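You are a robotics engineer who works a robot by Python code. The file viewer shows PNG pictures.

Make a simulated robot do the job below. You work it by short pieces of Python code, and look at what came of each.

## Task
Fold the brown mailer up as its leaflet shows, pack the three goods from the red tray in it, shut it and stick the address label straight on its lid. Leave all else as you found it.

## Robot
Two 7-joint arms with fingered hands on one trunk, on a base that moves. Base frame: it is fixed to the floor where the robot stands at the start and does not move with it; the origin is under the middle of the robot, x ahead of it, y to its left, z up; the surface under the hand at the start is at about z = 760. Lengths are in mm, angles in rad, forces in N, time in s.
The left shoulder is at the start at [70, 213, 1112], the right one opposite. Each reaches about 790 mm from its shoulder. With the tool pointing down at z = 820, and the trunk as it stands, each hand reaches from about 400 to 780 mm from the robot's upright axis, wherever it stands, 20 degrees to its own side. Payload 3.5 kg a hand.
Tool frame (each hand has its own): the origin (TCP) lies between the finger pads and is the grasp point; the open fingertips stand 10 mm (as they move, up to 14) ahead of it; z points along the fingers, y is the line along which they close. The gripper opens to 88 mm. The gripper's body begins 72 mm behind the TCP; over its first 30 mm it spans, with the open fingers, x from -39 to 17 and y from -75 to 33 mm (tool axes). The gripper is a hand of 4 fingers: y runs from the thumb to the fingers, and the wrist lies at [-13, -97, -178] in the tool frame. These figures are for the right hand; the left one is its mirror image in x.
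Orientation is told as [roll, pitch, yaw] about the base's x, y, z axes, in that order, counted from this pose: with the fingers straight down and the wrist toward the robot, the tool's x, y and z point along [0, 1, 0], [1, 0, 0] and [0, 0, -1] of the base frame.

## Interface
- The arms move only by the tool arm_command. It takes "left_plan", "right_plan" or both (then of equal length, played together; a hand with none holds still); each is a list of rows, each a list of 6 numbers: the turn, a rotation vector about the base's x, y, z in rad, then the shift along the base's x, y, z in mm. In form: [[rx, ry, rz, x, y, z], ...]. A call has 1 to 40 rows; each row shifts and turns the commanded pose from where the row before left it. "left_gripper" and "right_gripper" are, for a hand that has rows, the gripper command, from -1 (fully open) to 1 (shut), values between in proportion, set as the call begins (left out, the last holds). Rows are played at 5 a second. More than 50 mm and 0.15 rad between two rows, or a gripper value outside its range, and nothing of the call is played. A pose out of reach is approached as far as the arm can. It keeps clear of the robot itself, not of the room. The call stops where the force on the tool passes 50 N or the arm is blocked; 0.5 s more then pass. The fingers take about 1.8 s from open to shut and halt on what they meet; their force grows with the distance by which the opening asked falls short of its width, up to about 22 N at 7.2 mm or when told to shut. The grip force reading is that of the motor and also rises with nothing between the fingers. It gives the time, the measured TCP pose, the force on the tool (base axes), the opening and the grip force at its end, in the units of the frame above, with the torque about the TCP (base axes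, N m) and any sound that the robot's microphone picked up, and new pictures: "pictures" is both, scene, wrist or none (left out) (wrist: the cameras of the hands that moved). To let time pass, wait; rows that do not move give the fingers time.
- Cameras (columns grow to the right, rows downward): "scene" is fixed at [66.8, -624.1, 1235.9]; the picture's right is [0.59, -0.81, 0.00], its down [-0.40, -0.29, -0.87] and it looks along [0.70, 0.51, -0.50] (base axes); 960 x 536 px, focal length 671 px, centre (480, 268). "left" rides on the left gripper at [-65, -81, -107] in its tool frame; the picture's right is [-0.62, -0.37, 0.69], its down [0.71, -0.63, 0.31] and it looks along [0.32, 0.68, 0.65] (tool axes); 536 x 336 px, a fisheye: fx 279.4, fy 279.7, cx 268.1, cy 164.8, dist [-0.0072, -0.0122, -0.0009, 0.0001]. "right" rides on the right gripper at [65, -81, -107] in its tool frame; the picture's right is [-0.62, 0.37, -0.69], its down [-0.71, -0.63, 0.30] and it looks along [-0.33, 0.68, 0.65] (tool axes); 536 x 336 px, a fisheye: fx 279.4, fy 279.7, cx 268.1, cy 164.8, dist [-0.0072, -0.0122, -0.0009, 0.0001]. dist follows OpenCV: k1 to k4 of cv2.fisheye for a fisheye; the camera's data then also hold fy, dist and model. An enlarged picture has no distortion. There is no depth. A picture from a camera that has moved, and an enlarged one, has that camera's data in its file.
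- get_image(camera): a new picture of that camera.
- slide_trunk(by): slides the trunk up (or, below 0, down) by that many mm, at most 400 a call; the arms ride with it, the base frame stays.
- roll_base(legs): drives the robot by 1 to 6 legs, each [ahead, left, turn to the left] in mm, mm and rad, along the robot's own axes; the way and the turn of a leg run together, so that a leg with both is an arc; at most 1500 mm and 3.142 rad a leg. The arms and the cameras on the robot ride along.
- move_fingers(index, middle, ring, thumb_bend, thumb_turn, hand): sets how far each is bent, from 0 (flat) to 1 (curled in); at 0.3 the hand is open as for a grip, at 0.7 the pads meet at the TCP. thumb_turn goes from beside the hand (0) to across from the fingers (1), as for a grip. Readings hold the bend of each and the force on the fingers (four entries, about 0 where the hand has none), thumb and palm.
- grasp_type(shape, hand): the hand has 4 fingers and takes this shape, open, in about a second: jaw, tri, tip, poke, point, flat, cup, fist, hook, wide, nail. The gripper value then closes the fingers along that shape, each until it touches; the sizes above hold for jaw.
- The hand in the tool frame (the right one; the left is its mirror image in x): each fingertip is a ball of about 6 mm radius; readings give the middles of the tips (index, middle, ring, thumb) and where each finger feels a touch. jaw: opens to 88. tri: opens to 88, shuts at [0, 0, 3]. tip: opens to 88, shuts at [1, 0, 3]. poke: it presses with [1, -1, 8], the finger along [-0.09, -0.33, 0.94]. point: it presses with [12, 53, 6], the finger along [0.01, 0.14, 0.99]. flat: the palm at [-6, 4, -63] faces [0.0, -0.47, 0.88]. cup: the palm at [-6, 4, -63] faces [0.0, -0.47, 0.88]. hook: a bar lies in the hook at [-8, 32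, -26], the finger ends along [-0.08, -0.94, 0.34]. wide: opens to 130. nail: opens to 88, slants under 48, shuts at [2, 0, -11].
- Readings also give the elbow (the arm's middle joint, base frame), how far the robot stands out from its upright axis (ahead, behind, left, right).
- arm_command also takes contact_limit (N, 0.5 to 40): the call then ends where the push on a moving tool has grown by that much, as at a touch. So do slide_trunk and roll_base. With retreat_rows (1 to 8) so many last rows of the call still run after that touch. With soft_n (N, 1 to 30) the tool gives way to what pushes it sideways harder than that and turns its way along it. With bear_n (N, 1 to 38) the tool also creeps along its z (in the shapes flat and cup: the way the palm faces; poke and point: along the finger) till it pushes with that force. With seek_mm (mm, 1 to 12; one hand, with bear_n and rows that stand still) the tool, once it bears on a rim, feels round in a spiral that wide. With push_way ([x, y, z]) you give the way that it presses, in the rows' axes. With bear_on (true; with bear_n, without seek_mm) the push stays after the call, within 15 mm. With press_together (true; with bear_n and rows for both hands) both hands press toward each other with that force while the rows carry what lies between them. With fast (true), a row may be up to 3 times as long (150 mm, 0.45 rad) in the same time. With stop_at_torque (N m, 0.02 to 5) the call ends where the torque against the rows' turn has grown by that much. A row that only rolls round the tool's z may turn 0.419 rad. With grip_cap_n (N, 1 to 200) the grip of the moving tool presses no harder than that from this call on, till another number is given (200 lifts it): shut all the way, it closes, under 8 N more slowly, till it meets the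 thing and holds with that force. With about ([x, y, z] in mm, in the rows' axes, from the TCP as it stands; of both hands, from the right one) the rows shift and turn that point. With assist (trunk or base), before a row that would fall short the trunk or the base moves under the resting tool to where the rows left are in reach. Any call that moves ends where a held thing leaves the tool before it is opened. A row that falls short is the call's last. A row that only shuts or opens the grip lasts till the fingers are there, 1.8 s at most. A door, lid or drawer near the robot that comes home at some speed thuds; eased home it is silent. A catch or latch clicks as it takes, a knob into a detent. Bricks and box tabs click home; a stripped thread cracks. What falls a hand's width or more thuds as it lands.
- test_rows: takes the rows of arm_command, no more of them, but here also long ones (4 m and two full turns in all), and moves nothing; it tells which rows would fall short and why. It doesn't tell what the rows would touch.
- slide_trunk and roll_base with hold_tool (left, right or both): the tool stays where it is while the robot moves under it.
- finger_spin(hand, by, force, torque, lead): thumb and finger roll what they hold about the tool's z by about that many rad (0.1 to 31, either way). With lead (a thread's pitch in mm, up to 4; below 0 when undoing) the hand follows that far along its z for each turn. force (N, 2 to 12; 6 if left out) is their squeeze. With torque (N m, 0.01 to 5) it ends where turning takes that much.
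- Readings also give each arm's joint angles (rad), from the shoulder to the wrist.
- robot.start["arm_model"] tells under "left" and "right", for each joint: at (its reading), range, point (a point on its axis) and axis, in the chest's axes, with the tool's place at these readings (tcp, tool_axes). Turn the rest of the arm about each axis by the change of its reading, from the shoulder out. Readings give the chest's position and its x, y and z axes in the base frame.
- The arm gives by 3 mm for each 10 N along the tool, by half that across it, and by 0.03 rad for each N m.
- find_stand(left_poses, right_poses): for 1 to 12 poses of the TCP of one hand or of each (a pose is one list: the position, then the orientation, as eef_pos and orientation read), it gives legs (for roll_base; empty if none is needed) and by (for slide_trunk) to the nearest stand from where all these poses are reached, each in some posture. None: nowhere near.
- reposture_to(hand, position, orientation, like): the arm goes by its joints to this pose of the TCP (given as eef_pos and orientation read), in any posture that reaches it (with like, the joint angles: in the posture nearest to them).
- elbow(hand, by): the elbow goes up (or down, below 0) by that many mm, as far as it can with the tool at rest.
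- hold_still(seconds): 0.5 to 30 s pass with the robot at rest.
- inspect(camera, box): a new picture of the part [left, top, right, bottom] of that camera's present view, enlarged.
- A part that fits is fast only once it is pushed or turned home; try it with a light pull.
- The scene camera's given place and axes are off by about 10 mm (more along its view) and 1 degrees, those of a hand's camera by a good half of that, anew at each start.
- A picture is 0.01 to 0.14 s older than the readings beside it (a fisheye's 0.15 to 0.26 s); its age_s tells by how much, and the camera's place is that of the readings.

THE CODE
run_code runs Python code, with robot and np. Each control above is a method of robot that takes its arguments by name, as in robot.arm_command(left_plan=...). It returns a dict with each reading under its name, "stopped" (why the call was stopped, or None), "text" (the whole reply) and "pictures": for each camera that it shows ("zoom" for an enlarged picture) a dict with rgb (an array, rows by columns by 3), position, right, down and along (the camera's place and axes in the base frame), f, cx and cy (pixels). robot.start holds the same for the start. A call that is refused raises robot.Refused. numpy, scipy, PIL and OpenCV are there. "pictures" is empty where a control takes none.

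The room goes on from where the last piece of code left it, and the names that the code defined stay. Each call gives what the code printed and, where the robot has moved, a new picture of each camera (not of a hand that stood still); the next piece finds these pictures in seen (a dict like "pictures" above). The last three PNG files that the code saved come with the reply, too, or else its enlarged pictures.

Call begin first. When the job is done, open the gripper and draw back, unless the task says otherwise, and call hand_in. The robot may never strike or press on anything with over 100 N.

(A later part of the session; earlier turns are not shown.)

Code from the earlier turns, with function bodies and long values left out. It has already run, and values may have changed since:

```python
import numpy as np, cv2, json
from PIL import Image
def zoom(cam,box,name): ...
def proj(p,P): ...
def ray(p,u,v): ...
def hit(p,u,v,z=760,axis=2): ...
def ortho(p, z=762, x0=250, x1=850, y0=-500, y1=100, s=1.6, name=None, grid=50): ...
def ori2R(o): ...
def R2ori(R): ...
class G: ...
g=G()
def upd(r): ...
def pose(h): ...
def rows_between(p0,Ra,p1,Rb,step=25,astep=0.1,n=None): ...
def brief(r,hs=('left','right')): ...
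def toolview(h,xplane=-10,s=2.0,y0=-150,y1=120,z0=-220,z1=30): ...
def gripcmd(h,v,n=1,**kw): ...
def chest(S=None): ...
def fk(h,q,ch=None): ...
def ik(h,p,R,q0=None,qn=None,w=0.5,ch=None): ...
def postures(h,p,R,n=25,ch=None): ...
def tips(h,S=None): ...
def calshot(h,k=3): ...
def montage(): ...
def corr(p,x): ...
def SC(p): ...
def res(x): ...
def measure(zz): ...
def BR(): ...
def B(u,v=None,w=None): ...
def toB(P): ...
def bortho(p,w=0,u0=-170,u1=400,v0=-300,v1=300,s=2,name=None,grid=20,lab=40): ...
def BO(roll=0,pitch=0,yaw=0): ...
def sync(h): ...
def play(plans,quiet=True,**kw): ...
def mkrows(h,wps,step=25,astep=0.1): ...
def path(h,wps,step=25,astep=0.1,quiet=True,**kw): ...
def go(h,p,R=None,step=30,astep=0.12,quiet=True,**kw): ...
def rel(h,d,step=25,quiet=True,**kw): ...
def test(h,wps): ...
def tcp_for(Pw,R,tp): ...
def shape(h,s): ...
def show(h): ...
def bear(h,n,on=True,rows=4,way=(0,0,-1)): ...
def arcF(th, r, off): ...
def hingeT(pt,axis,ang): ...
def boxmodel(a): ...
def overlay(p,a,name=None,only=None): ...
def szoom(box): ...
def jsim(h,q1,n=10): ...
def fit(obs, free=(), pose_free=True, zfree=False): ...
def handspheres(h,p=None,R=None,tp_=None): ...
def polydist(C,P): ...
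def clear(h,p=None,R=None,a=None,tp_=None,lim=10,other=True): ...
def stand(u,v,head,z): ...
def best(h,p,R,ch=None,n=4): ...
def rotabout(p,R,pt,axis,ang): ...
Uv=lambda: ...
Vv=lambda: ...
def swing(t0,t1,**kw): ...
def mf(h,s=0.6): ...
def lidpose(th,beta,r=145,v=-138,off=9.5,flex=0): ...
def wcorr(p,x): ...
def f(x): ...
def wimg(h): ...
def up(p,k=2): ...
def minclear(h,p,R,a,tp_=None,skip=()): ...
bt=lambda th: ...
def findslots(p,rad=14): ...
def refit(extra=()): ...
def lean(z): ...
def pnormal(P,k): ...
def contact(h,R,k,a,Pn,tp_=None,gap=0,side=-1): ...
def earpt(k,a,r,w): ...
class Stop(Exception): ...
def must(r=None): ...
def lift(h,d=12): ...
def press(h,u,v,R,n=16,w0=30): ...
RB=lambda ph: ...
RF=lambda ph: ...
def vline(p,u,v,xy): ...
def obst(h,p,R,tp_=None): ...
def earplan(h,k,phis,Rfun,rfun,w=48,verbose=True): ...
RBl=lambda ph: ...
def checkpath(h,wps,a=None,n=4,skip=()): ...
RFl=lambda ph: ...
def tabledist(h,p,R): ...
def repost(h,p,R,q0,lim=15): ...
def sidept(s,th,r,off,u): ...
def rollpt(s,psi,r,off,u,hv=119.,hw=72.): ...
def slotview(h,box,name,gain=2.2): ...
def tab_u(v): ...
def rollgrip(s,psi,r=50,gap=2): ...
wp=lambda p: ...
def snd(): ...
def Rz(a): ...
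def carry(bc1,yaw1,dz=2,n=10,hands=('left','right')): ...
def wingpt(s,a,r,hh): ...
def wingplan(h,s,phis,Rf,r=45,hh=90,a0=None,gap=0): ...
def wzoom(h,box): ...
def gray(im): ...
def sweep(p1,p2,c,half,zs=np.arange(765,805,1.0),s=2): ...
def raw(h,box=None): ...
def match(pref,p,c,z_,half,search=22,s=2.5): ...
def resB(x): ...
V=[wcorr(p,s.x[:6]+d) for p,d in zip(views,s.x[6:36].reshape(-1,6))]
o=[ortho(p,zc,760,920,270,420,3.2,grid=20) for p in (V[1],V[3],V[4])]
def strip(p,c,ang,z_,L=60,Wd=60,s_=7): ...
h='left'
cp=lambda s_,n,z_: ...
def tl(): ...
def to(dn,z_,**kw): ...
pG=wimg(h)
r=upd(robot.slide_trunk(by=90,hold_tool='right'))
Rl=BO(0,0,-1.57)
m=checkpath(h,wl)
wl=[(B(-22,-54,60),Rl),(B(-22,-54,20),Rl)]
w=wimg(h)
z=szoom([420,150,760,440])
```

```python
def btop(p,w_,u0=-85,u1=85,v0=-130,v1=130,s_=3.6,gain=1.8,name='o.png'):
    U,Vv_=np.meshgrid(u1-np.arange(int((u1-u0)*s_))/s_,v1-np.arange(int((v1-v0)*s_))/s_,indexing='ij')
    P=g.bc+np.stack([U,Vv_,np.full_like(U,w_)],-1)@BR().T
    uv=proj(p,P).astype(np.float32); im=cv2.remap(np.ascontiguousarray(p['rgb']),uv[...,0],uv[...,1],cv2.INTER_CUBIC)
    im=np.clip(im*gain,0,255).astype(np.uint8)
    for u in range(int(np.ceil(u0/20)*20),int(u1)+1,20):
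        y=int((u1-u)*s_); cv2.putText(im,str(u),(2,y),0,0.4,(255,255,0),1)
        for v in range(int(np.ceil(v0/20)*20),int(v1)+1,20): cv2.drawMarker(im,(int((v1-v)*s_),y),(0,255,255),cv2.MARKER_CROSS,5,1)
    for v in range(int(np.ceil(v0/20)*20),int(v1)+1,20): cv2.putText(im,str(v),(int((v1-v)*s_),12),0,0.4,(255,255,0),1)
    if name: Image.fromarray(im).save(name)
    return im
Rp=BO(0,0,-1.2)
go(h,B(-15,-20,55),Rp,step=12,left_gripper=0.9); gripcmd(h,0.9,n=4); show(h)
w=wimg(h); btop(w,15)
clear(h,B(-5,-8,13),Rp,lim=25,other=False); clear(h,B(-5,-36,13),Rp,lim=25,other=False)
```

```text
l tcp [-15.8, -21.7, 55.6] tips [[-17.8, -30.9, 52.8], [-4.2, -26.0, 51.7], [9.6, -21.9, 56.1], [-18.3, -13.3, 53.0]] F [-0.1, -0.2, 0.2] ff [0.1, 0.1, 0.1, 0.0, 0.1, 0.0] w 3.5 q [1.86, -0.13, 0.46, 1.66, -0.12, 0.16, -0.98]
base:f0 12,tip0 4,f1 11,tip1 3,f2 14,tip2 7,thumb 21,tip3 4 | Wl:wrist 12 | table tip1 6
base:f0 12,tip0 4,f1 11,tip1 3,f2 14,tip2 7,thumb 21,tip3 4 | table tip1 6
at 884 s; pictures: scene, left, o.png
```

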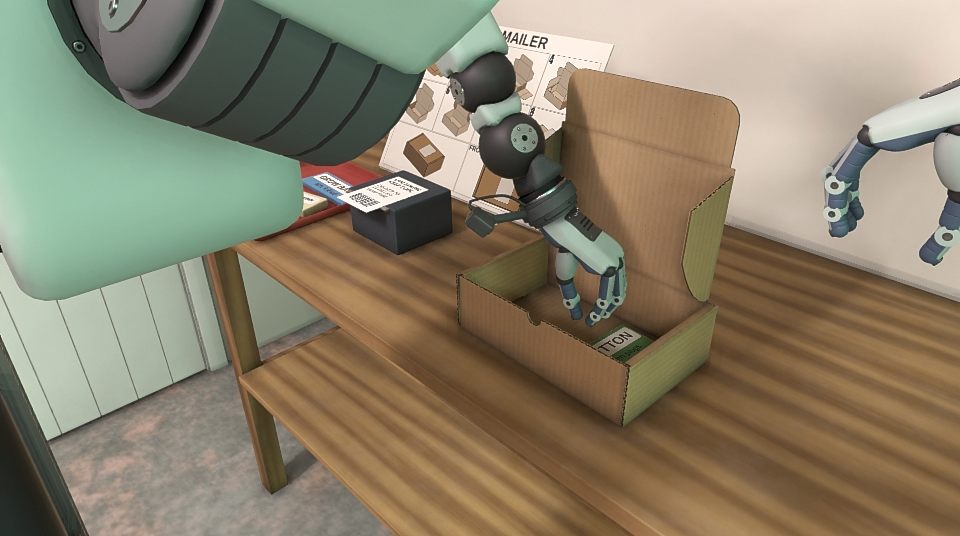

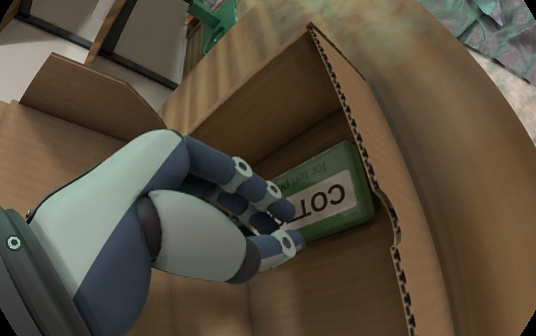

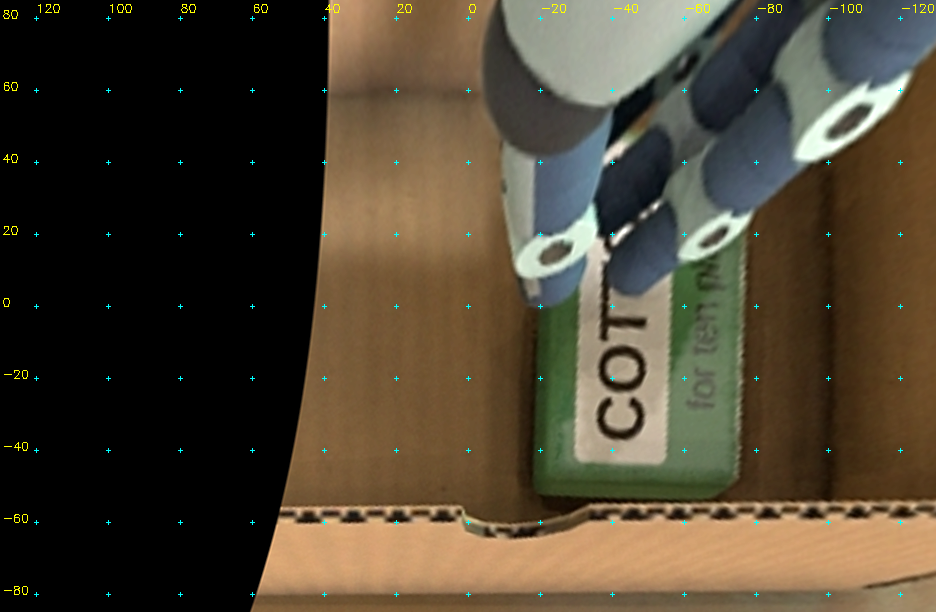

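```python
Rp=BO(0,0,0.09)
gripcmd(h,0.0,n=4); sync(h)
wl=[(B(-2,-2,55),Rp),(B(-2,-6,13.5),Rp),(B(-2,-38,13.5),Rp)]
m=checkpath(h,wl)
path(h,wl[:1],step=10,astep=0.12); must(); path(h,wl[1:2],step=8,contact_limit=3); must(); show(h)
path(h,wl[2:],step=4,contact_limit=3); show(h); print(g.S['stopped'])
path(h,[(B(-2,-28,16),Rp),(B(-5,-20,70),Rp)],step=10); mf(h,0.5)
w=wimg(h); btop(w,15)
```

```text
[(3.3, 'base:tip1@1'), (235.0, 'leaf:f2@1'), (179.0, 'hand@2')]
every row is in reach
l tcp [-1.4, -5.2, 12.7] tips [[26.7, -7.5, 9.6], [26.0, 5.9, 9.0], [25.9, 20.6, 13.2], [-28.9, -7.9, 9.7]] F [-0.5, -1.0, -0.5] ff [0.0, 0.0, 0.0, 0.0, 0.0, 0.1] w 42.0 q [1.52, -0.27, 0.91, 1.42, 1.13, 0.57, 0.34]
l tcp [-2.4, -38.3, 12.8] tips [[25.8, -40.6, 9.9], [25.1, -27.2, 9.2], [24.9, -12.5, 13.4], [-29.8, -41.1, 9.6]] F [0.7, -0.1, -0.4] ff [0.0, 0.0, 0.0, 0.0, 0.0, 0.0] w 42.0 q [1.4, -0.3, 1.04, 1.25, 1.18, 0.65, 0.19]
None
at 896 s; pictures: scene, left, o.png
```

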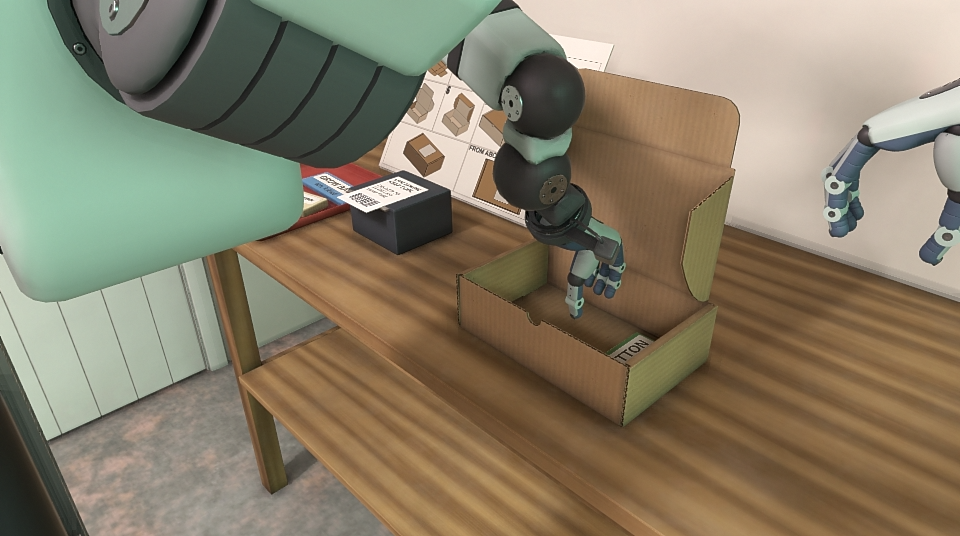

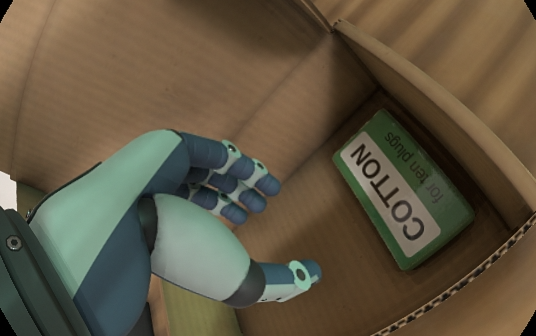

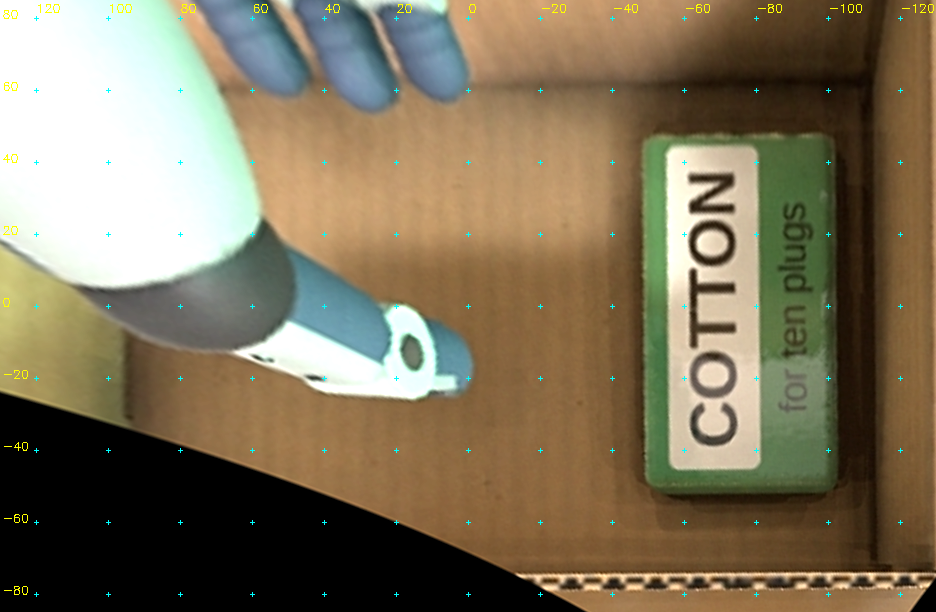

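```python
wl=[(B(-50,-5,125),BO(0,0,0)),(B(-105,130,170),BO(0,0,0)),(np.array([660,60,945.]),ori2R([0,0,-.23])),(np.array([790,250,880.]),ori2R([0,0,-.23]))]
m=checkpath(h,wl)
path(h,wl,step=30); must(); gripcmd(h,-0.5,n=2); mf(h,0.5)
pH=wimg(h)
o=[ortho(p,776,680,880,140,340,3,grid=20) for p in (V[1],pH)]
Image.fromarray(np.hstack(o)).save('o.png')
```

```text
[(25.5, 'F:tip3@0'), (86.0, 'dispTop:tip0@3'), (163.0, 'hand@0')]
left hand would fall short: row 3, 4 (row 3: joint 4 at its end (1 is at the shoulder); short by 257.0 mm and 0.017 rad; another posture of the arm reaches the last pose; with assist the robot looks for a place from which the rows are in reach)
  >> left hand out of reach, approached as far as the arm can: row 10 (row 10: joint 4 at its end (1 is at the shoulder); short by 28.0 mm and 0.0 rad)
Traceback (most recent call last):
  File "code139", line 4, in <module>
    path(h,wl,step=30); must(); gripcmd(h,-0.5,n=2); mf(h,0.5)
                        ~~~~^^
  File "code62", line 3, in must
    if not g.ok: raise Stop('stopped')
                 ^^^^^^^^^^^^^^^^^^^^^
Stop: stopped
at 899 s; pictures: scene, left
```

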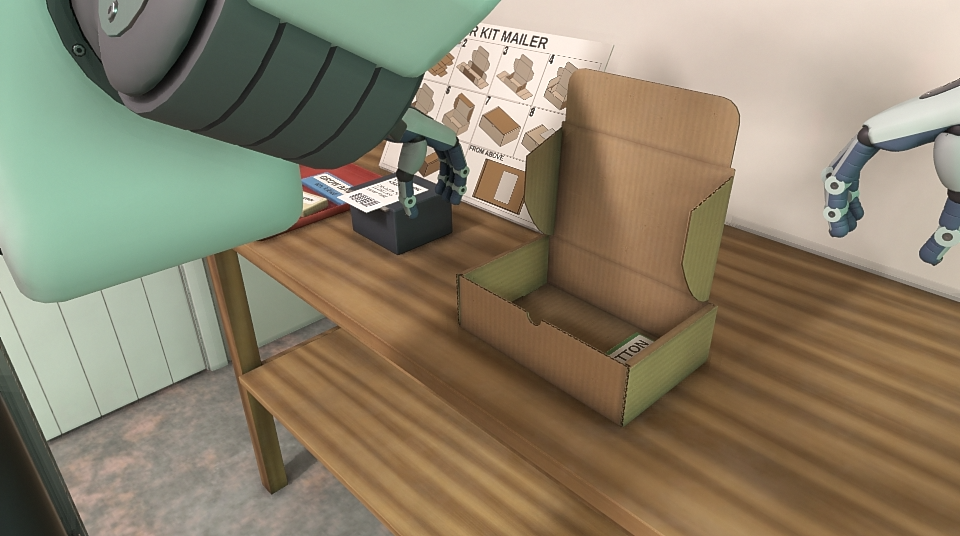

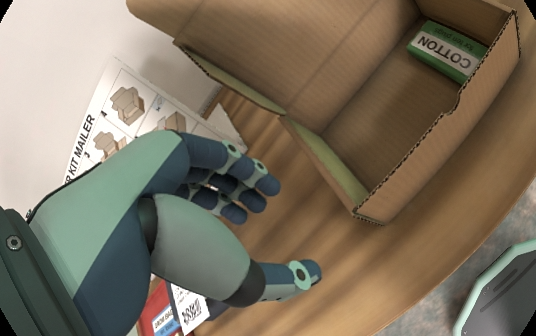

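```python
def test(h,wps):
    t=robot.test_rows(**{h+'_plan':[list(map(float,x)) for x in mkrows(h,wps,2000,3)]})['text']; print(t.split('\n'+h+' fingertips')[0][:600]); g.reach=t.startswith('every row'); return g.reach
sync(h); show(h); print(pose(h)[0])
wl=[(np.array([700,-110,930.]),ori2R([0,0,-.4])),(np.array([750,60,930.]),ori2R([0,0,-.3])),(np.array([790,250,880.]),ori2R([0,0,-.23]))]
m=checkpath(h,wl)
if m>20 and g.reach:
    path(h,wl,step=30); must(); gripcmd(h,-0.5,n=2); mf(h,0.5); show(h)
    pH=wimg(h)
    o=[ortho(p,776,680,880,140,340,3,grid=20) for p in (V[1],pH)]
    Image.fromarray(np.hstack(o)).save('o.png')
```

```text
l tcp [-104.5, 130.7, 168.8] tips [[-76.7, 125.7, 165.8], [-76.0, 139.1, 165.1], [-74.8, 153.8, 169.3], [-132.1, 130.6, 165.7]] F [-0.3, -0.5, 0.8] ff [0.0, 0.0, 0.1, 0.0, 0.0, 0.0] w 42.0 q [2.04, 0.02, 1.05, 2.52, 1.42, 0.52, 0.96]
[ 580.  -185.4  931.8]
[(61.7, 'Wl:f0@0'), (76.0, 'dispTop:tip0@2'), (330.0, 'hand@0')]
every row is in reach
l tcp [12.1, 599.5, 116.0] tips [[50.3, 594.0, 113.0], [51.9, 607.3, 112.2], [51.7, 623.1, 116.3], [-27.4, 600.0, 113.6]] F [0.8, 0.1, 0.5] ff [0.0, 0.1, 0.1, 0.1, 0.0, 0.0] w 66.6 q [2.28, 1.55, 0.53, 1.48, 0.59, -0.07, -1.59]
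at 905 s; pictures: scene, left, o.png
```

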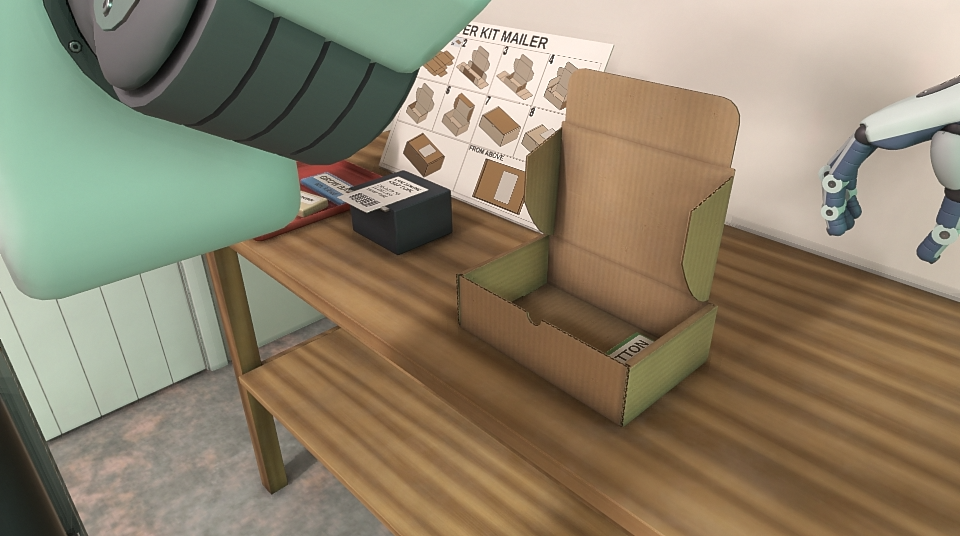

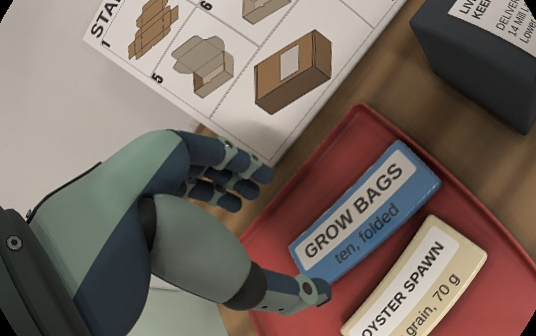

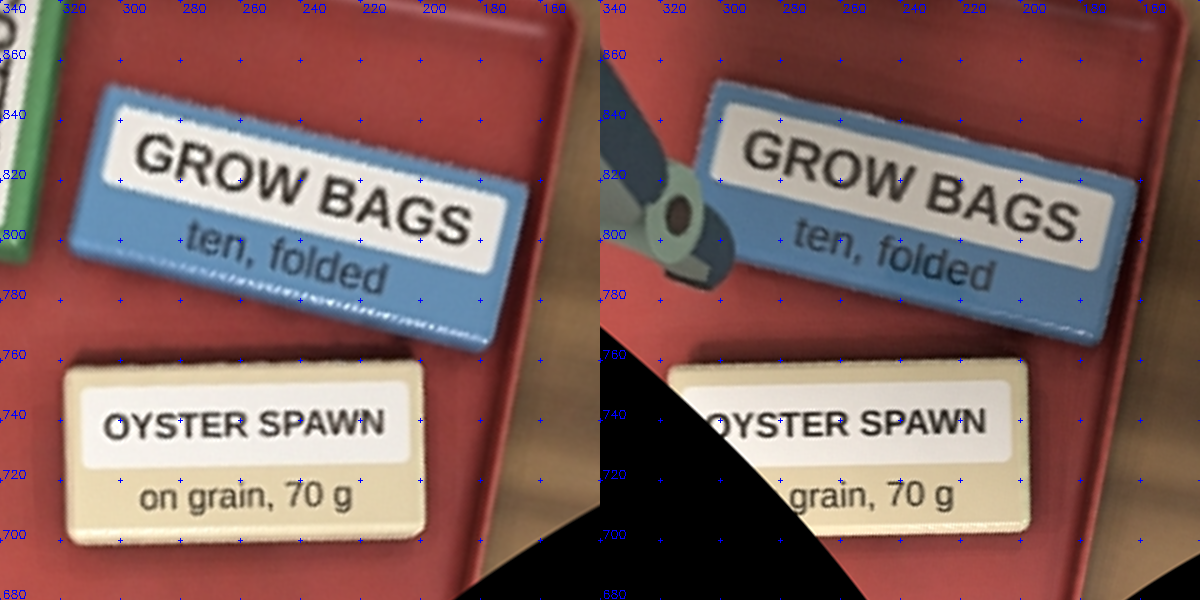

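```python
cc=(810,239); yw=np.radians(-13); Rg=ori2R([0,0,yw]); e_=Rg[:,0]; n_=Rg[:,1]
cp=lambda s_,n,z_: np.array([*cc,z_])+s_*e_+n*n_
wl=[(cp(-2,0,815),Rg),(cp(-2,0,788),Rg)]
checkpath(h,wl+[(cp(-2,0,774),Rg)])
path(h,wl[:1],step=15); must(); path(h,wl[1:],step=7); must(); go(h,cp(-2,0,785)); tl()
go(h,cp(-2,0,772),step=2,contact_limit=1.5); tl()
zF=wzoom(h,[200,100,440,336]); Image.fromarray(zF['rgb']).save('pF.png')
```

```text
[(99.0, '@0'), (82.0, 'leaf:f2@2'), (752.0, 'hand@0')]
every row is in reach
tips s,n,z [[-9.2, 38.4, 782.3], [4.1, 39.7, 781.5], [19.9, 39.2, 785.6], [-4.5, -39.4, 782.9]] F [-0.4  0.3  0.6] [0.1, 0.0, 0.1, 0.0, 0.0, 0.0] None
  >> stopped in row 7 (left hand): the force on the tool changed by as much as was asked; the commanded pose now lies on the row's line, as far along as the tool got
tips s,n,z [[-6.4, 39.5, 770.9], [7.3, 40.2, 770.5], [22.7, 40.4, 774.2], [-1.8, -38.3, 771.3]] F [-0.5  0.2  0.1] [0.0, 0.7, 0.1, 0.0, 0.0, 0.0] stopped in row 7 (left hand): the force on the tool changed by as much as was asked; the commanded pose now lies on the row's line, as far along as the tool got
at 911 s; pictures: scene, left, pF.png
```

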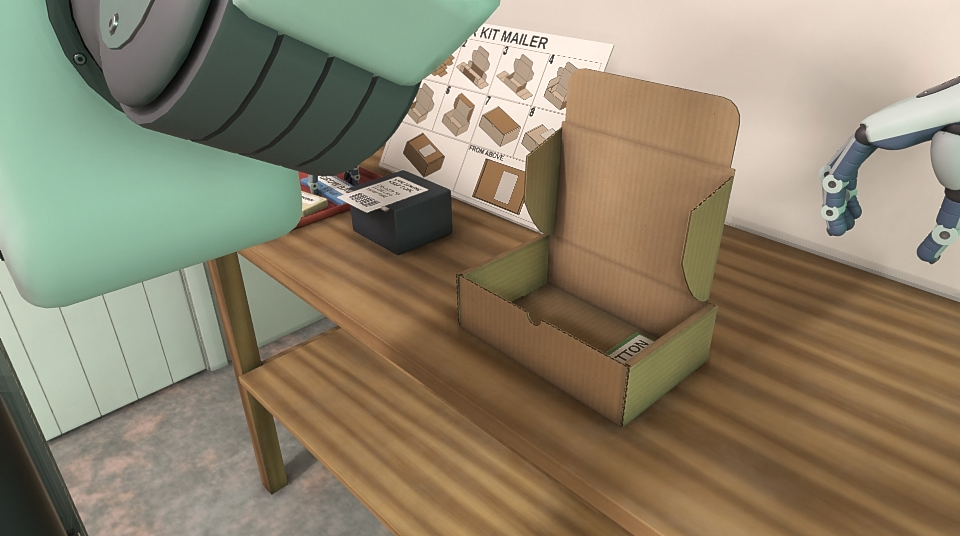

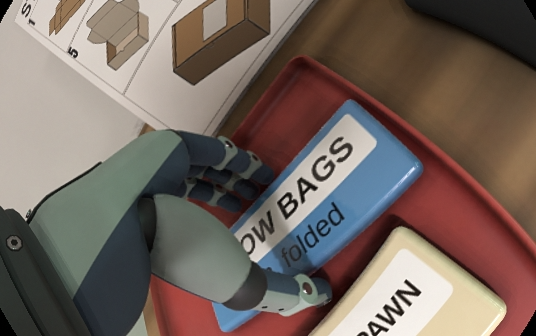

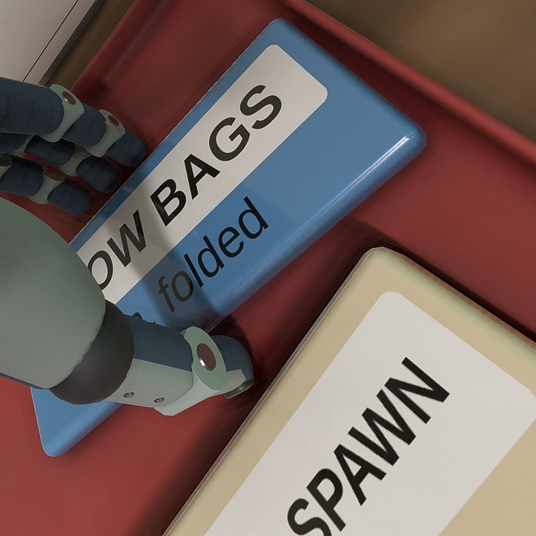

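```python
sync(h); z0=pose(h)[0][2]; print(z0)
gripcmd(h,1,n=5,grip_cap_n=9); tl(); print(g.S['left_gripper_width'])
go(h,g.cmd[h][0]+[0,0,20],step=5); tl(); must()
go(h,g.cmd[h][0]+[0,0,40],step=12); print(mf(h,1)); tl(); print(g.S['left_gripper_width'])
pG=wimg(h); Image.fromarray(up(pG,2)['rgb']).save('pG.png')
```

```text
773.8
tips s,n,z [[-6.1, 31.4, 769.4], [9.3, 31.7, 770.2], [21.9, 31.6, 774.0], [-1.2, -34.5, 771.3]] F [ 0.2 -0.2  0.5] [4.7, 2.5, 1.2, 0.1, 8.2, 0.0] None
54.6
tips s,n,z [[-7.7, 31.8, 790.7], [7.7, 32.1, 791.4], [20.3, 31.9, 795.3], [-2.9, -34.1, 792.4]] F [-0.7 -0.1  0.3] [4.7, 2.6, 1.1, 0.0, 8.1, 0.0] None
[-0.02 -0.06 -0.17]
tips s,n,z [[-5.9, 30.2, 830.0], [8.6, 30.2, 831.3], [22.1, 30.4, 834.6], [-1.2, -35.5, 833.0]] F [0.1 0.3 0.2] [4.2, 2.3, 1.7, 0.0, 8.3, 0.1] None
52.1
at 916 s; pictures: scene, left, pG.png
```

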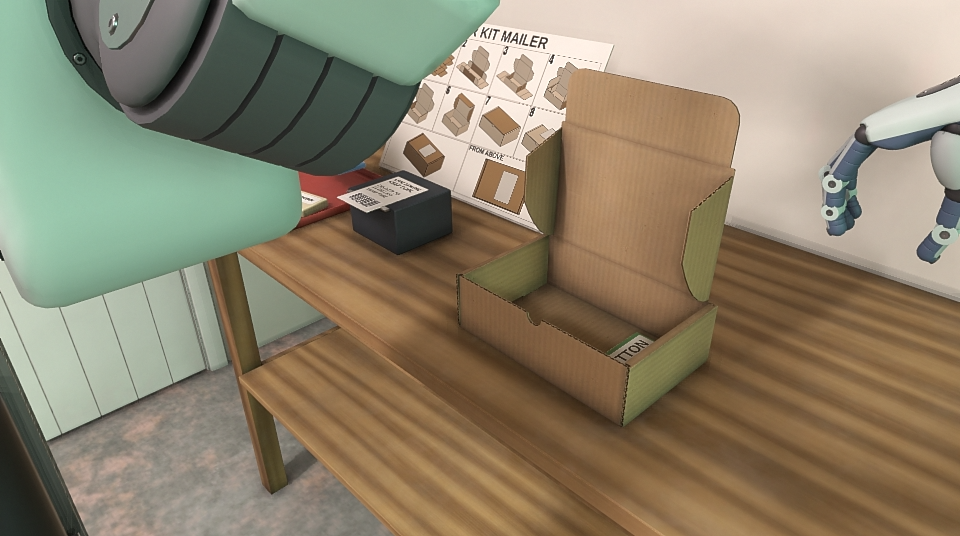

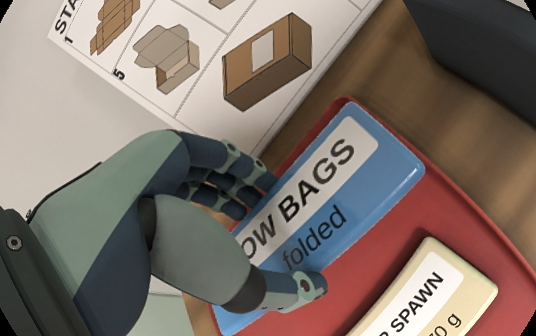

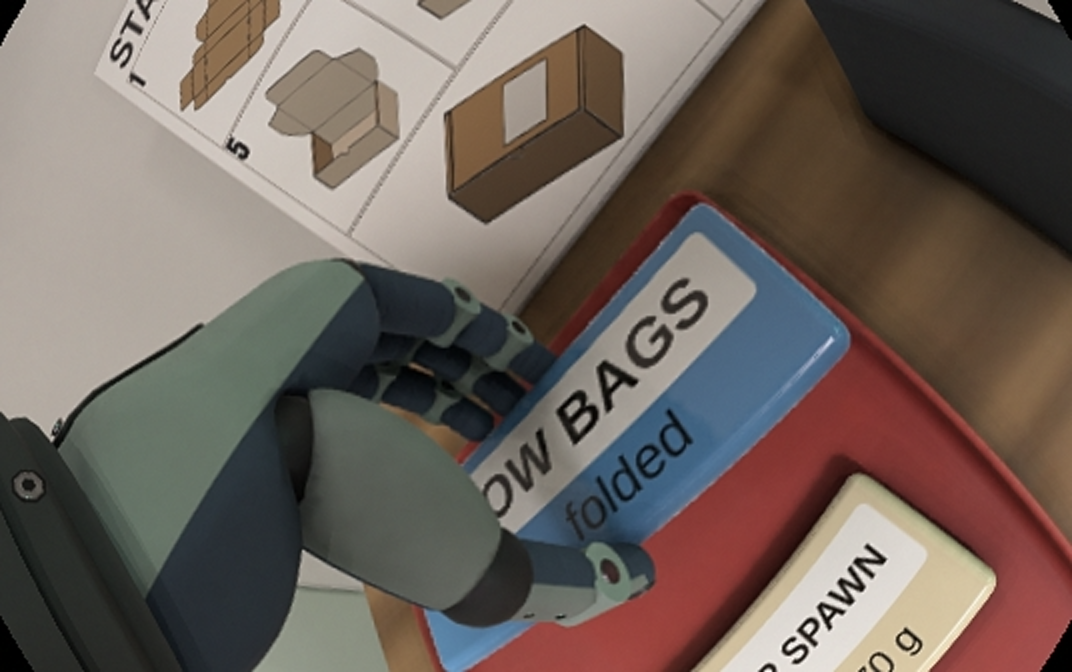

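```python
R0b=BO(0,0,0)
carryin=[(np.array([790,220,900.]),Rg),(np.array([750,60,915.]),ori2R([0,0,-.3])),(B(-40,260,140),BO(0,0,-.3)),(B(-50,150,125),BO(0,0,-.2)),(B(-45,28,110),R0b),(B(0,27,95),R0b)]
m=checkpath(h,carryin)
if m>10 and g.reach:
    path(h,carryin,step=24); must(); mf(h,0.5); show(h)
    w=wimg(h); btop(w,toB(pose(h)[0])[2]+2.5,gain=1.2)
    z=szoom([420,150,760,440]); overlay(z,g.a,'ov.png')
```

```text
[(9.3, 'Wl:f2@4'), (66.0, 'dispTop:tip0@2'), (197.0, 'hand@5')]
every row is in reach
at 916 s; pictures: scene
```

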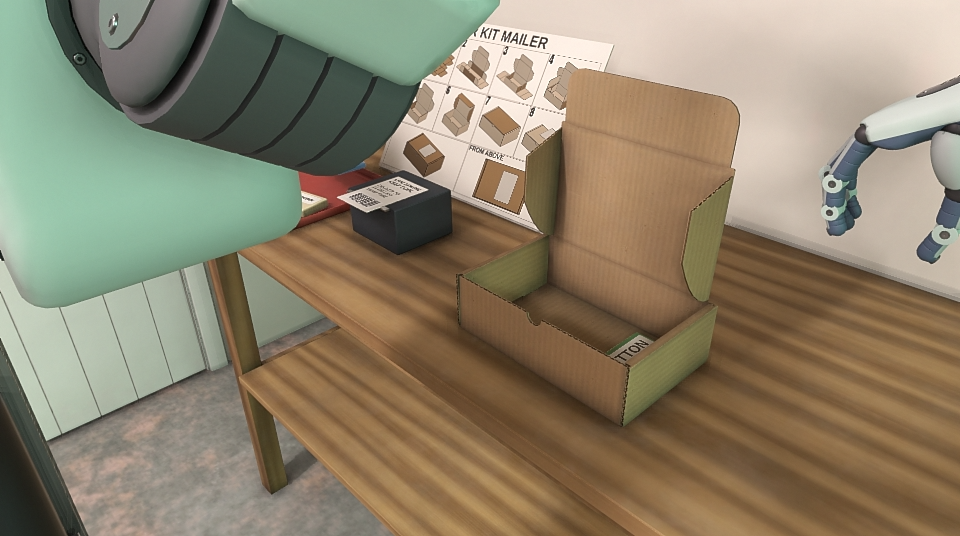

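```python
carryin=[(np.array([790,220,900.]),Rg),(np.array([750,60,915.]),ori2R([0,0,-.3])),(B(-45,260,140),BO(0,0,-.3)),(B(-58,150,120),BO(0,0,-.25)),(B(-55,28,105),R0b),(B(0,27,95),R0b)]
m=checkpath(h,carryin)
if m>10 and g.reach:
    path(h,carryin,step=24); must(); mf(h,0.5); show(h)
    w=wimg(h); btop(w,toB(pose(h)[0])[2]+2.5,gain=1.2)
    z=szoom([420,150,760,440]); overlay(z,g.a,'ov.png')
```

```text
[(17.2, 'Wl:f2@4'), (66.0, 'dispTop:tip0@2'), (197.0, 'hand@5')]
every row is in reach
l tcp [0.7, 27.2, 94.2] tips [[31.6, 21.2, 90.2], [31.8, 35.8, 90.1], [31.7, 50.3, 94.5], [-33.7, 27.1, 91.6]] F [-0.1, 0.1, -0.5] ff [4.4, 2.0, 1.6, 0.0, 8.3, 0.0] w 55.2 q [1.87, -0.18, 0.88, 1.79, 1.04, 0.45, 0.42]
at 923 s; pictures: scene, left, o.png, ov.png
```

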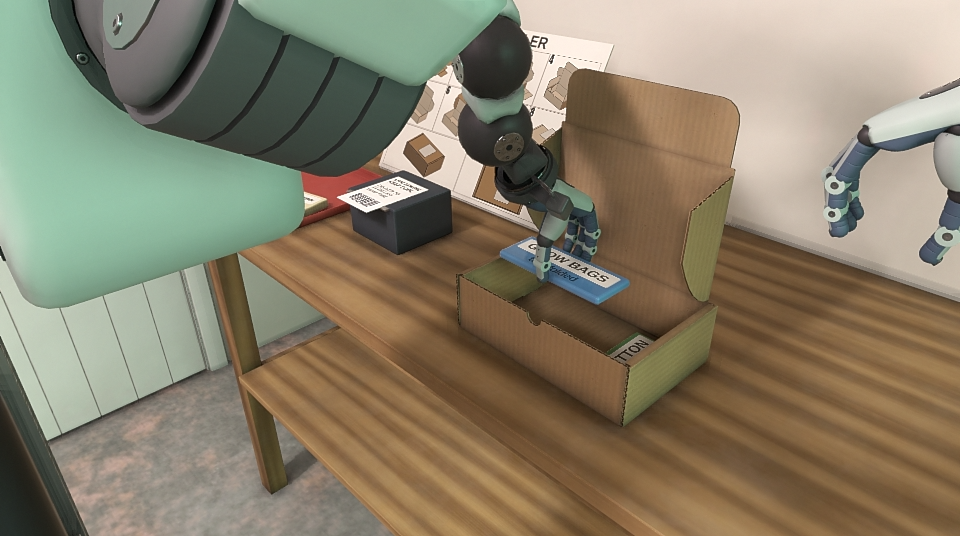

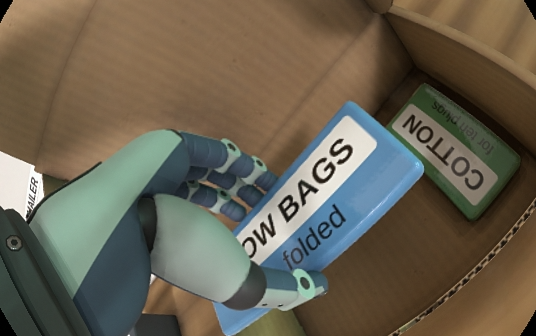

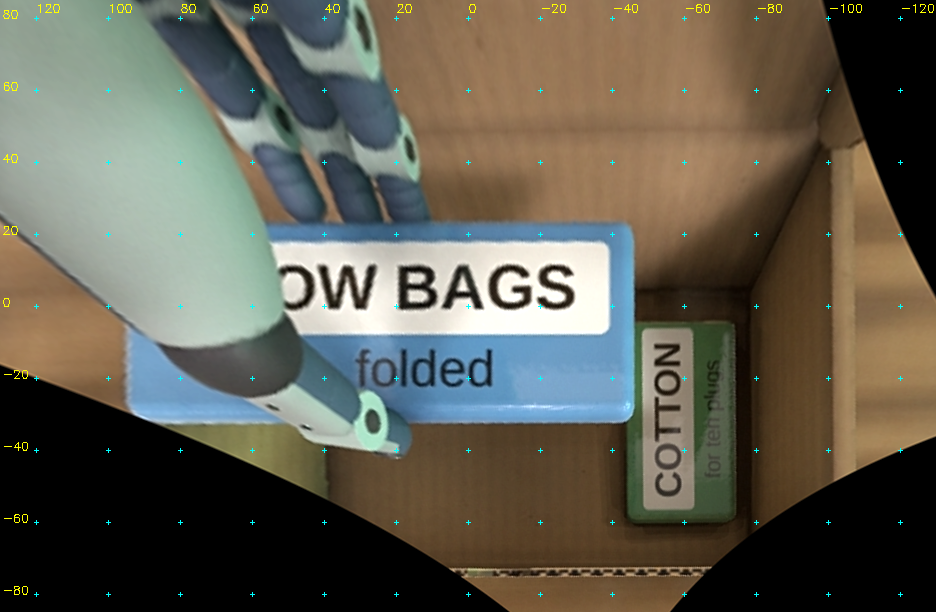

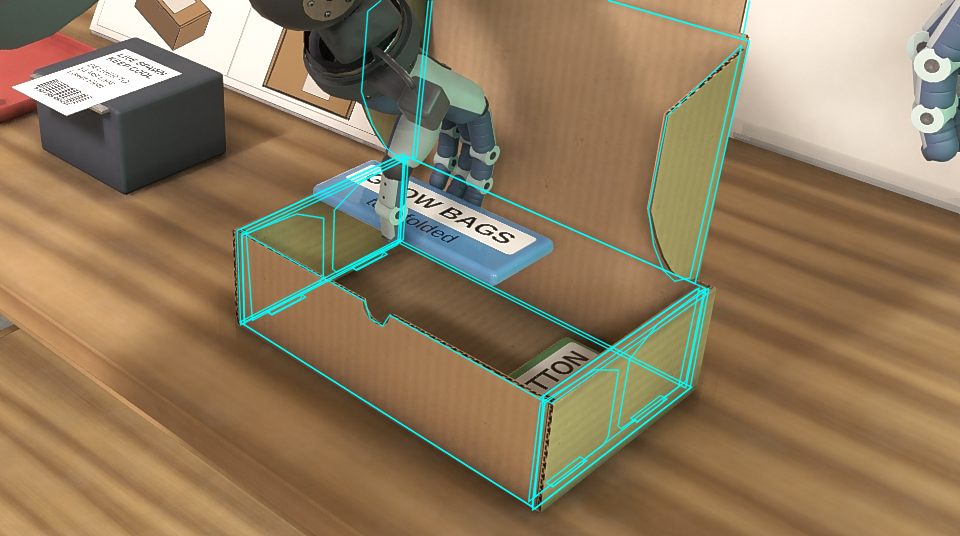

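```python
wl=[(B(13,30.5,75),R0b),(B(13,30.5,20),R0b)]
checkpath(h,wl+[(B(13,30,10),R0b)])
path(h,wl,step=10,contact_limit=4); must(); show(h)
go(h,B(13,30.5,9.5),step=2,contact_limit=2); show(h); print(g.S['stopped'])
sync(h); gripcmd(h,-0.45,n=4); show(h); print(snd())
sync(h); rel(h,(0,0,25),step=8); rel(h,(-15,0,20),step=12); mf(h,0.5); show(h)
w=wimg(h); btop(w,11,gain=1.3)
```

```text
[(-0.6, 'base:tip1@2'), (199.0, 'leaf:f2@2'), (200.0, 'hand@0')]
every row is in reach
l tcp [12.7, 30.9, 18.9] tips [[42.5, 25.9, 15.8], [43.3, 40.6, 15.3], [43.7, 53.9, 19.3], [-21.6, 30.8, 16.3]] F [0.2, 0.0, -0.3] ff [4.9, 1.8, 1.6, 0.0, 8.5, 0.1] w 53.5 q [1.68, -0.22, 0.73, 1.59, 0.9, 0.53, 0.31]
l tcp [13.1, 31.3, 10.9] tips [[44.6, 25.9, 8.2], [44.2, 40.4, 7.5], [44.2, 54.3, 11.2], [-22.1, 32.1, 7.9]] F [-0.2, -0.0, -0.1] ff [4.3, 3.2, 2.1, 0.0, 8.6, 0.0] w 53.2 q [1.65, -0.23, 0.71, 1.56, 0.88, 0.54, 0.3]
None
l tcp [12.7, 31.3, 10.8] tips [[48.9, 26.0, 7.5], [49.2, 40.0, 7.9], [49.2, 53.4, 11.3], [-26.2, 32.8, 8.9]] F [-0.2, -1.9, 1.3] ff [0.0, 1.8, 0.0, 0.0, 0.0, 0.1] w 62.7 q [1.65, -0.23, 0.71, 1.56, 0.88, 0.55, 0.3]
[]
l tcp [-1.6, 29.6, 54.8] tips [[36.7, 24.4, 51.0], [34.5, 38.7, 52.1], [36.5, 52.6, 55.0], [-40.5, 31.1, 52.9]] F [-0.3, 0.4, 0.9] ff [0.1, 0.0, 0.1, 0.0, 0.1, 0.0] w 63.8 q [1.76, -0.19, 0.82, 1.72, 1.0, 0.53, 0.39]
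at 933 s; pictures: scene, left, o.png
```

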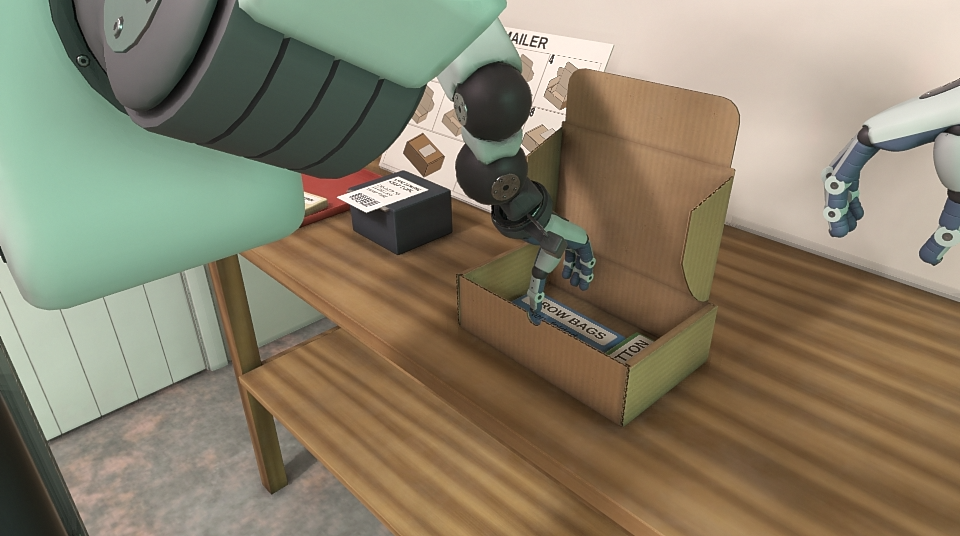

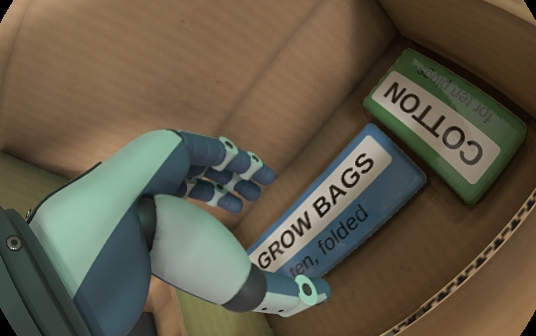

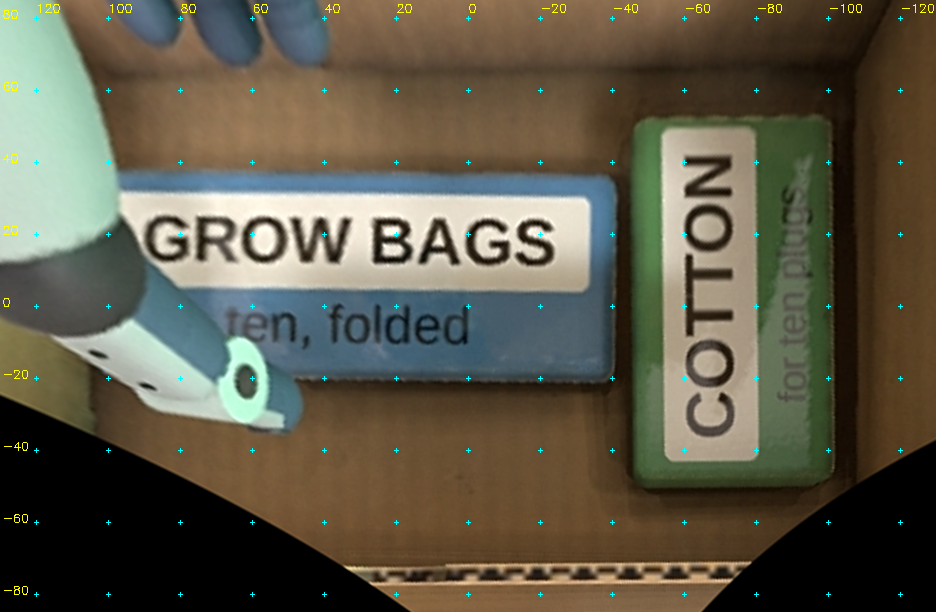

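```python
gripcmd(h,0.55,n=4); sync(h)
go(h,B(-20,29,27),R0b,step=10); go(h,B(-20,29,18),step=2,contact_limit=2); show(h); print(g.S['stopped'])
sync(h)
rows=[[0,0,0,0,0,0]]*2+[[0,0,0,*(BR()@np.array([3.3,-0.2,0]))]]*10
play({h:rows},bear_n=3,push_way=[0,0,-1]); show(h)
lift(h,20); rel(h,(-5,0,20)); mf(h,0.5)
w=wimg(h); btop(w,11,gain=1.3)
z=szoom([420,150,760,440]); overlay(z,g.a,'ov.png')
```

```text
>> stopped in row 5 (left hand): the force on the tool changed by as much as was asked; the commanded pose now lies on the row's line, as far along as the tool got
l tcp [-19.9, 28.2, 19.7] tips [[-5.3, 23.1, 16.9], [-3.9, 37.4, 16.6], [-3.6, 50.8, 19.8], [-35.6, 28.6, 16.6]] F [0.5, -0.6, 0.3] ff [0.1, 0.0, 0.1, 0.0, 0.0, 0.0] w 19.9 q [1.67, -0.22, 0.79, 1.71, 1.02, 0.6, 0.44]
stopped in row 5 (left hand): the force on the tool changed by as much as was asked; the commanded pose now lies on the row's line, as far along as the tool got
l tcp [12.5, 26.6, 19.1] tips [[29.4, 21.6, 14.8], [28.5, 35.7, 16.0], [28.9, 49.1, 19.2], [-4.5, 26.8, 16.0]] F [-1.1, -0.4, 1.5] ff [0.9, 0.0, 0.1, 0.0, 1.8, 0.1] w 20.1 q [1.68, -0.2, 0.77, 1.6, 0.92, 0.54, 0.31]
at 943 s; pictures: scene, left, o.png, ov.png
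```

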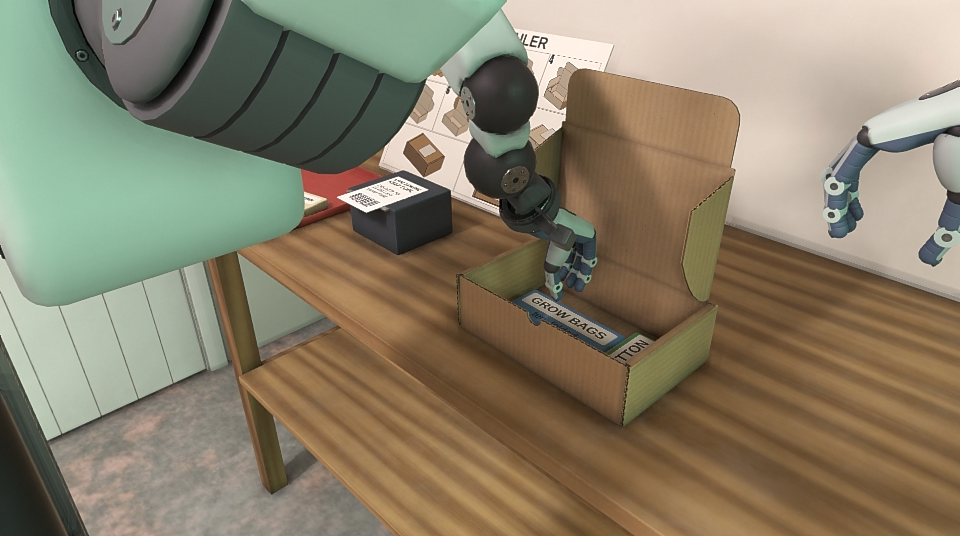

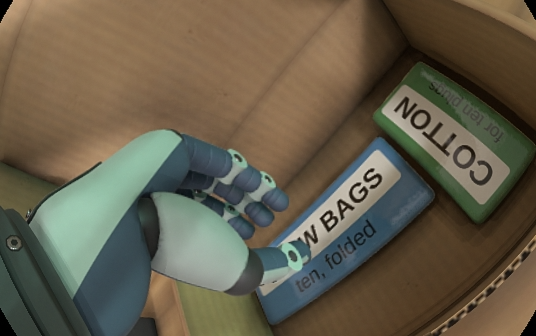

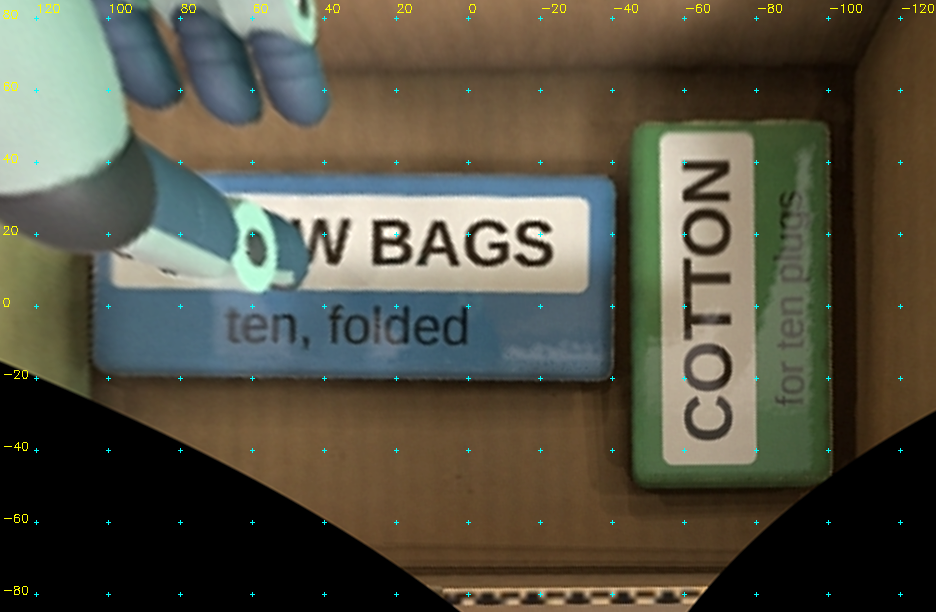

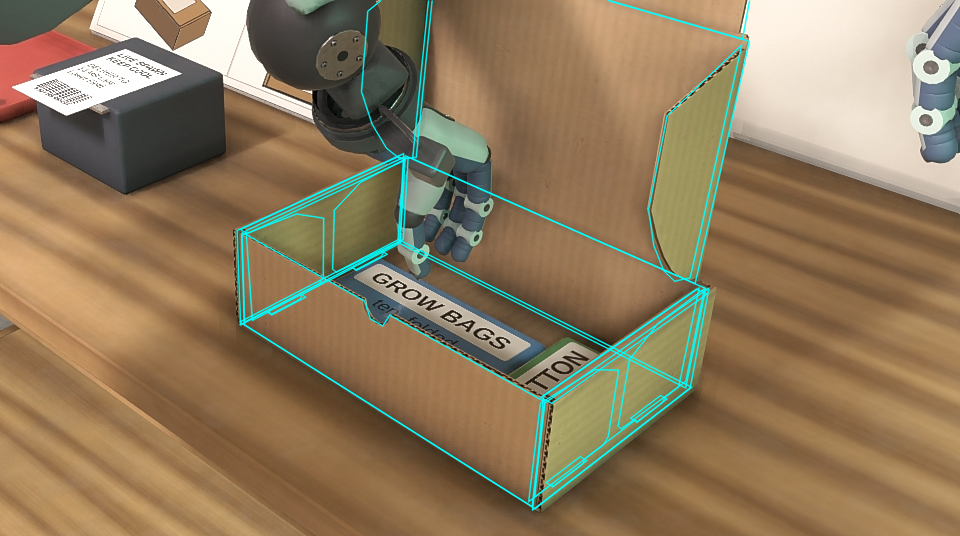

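```python
shape(h,'poke'); sync(h); print(g.S['left_fingertips']); show(h)
tp=np.array(g.S['left_fingertips'][0]); Rq=BO(0,0,-0.25)
P=lambda u,v,w_: tcp_for(B(u,v,w_),Rq,tp)
clear(h,P(-29,31,7.5),Rq,lim=15,other=False); clear(h,P(8,30,7.5),Rq,lim=15,other=False)
```

```text
[[-1.8, 3.4, 4.4], [7.4, -2.8, -37.5], [20.5, -4.4, -40.9], [-9.8, 2.2, -33.3]]
l tcp [8.2, 26.3, 59.0] tips [[11.6, 24.5, 54.6], [5.3, 33.8, 96.5], [3.7, 46.9, 99.8], [10.4, 16.6, 92.3]] F [0.6, 0.2, -0.4] ff [0.1, 0.0, 0.1, 0.1, 0.0, 0.0] w 0.0 q [1.76, -0.18, 0.82, 1.69, 0.98, 0.51, 0.36]
base:f0 9,tip0 1 | F:thumb 5 | table tip0 4
base:f0 9,tip0 1 | table tip0 4
at 945 s; pictures: scene, left
```

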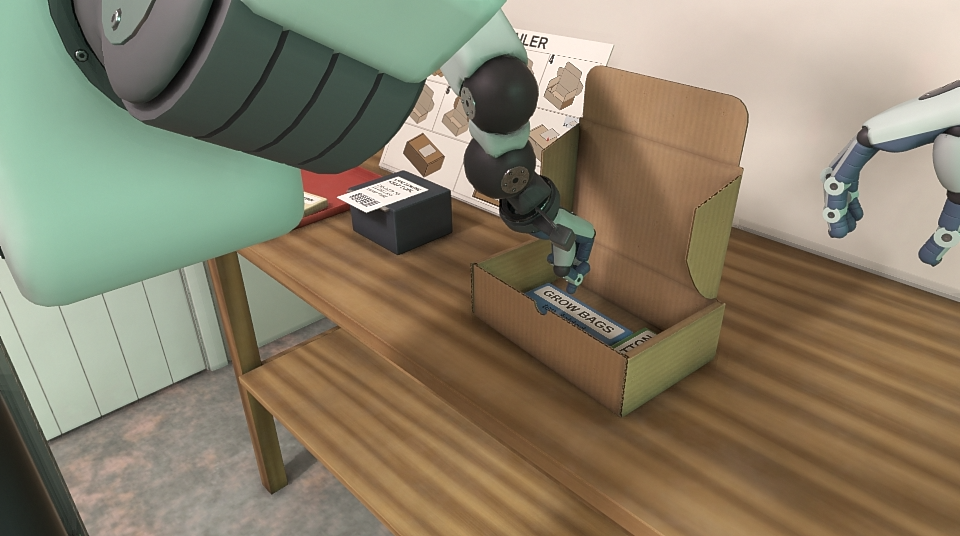

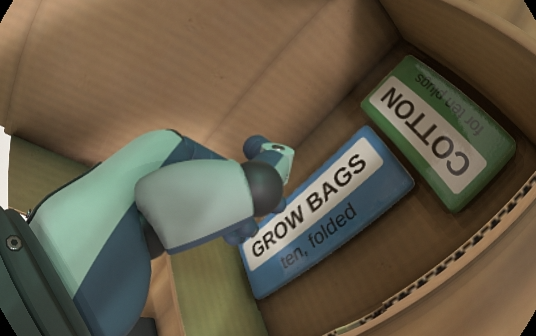

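```python
z=szoom([430,50,800,430]); overlay(z,g.a,'ov.png'); Image.fromarray(z['rgb']).save('z.png')
w=up(wimg(h),2); overlay(w,g.a,'ov2.png')
```

```text
at 945 s; pictures: ov.png, z.png, ov2.png
```

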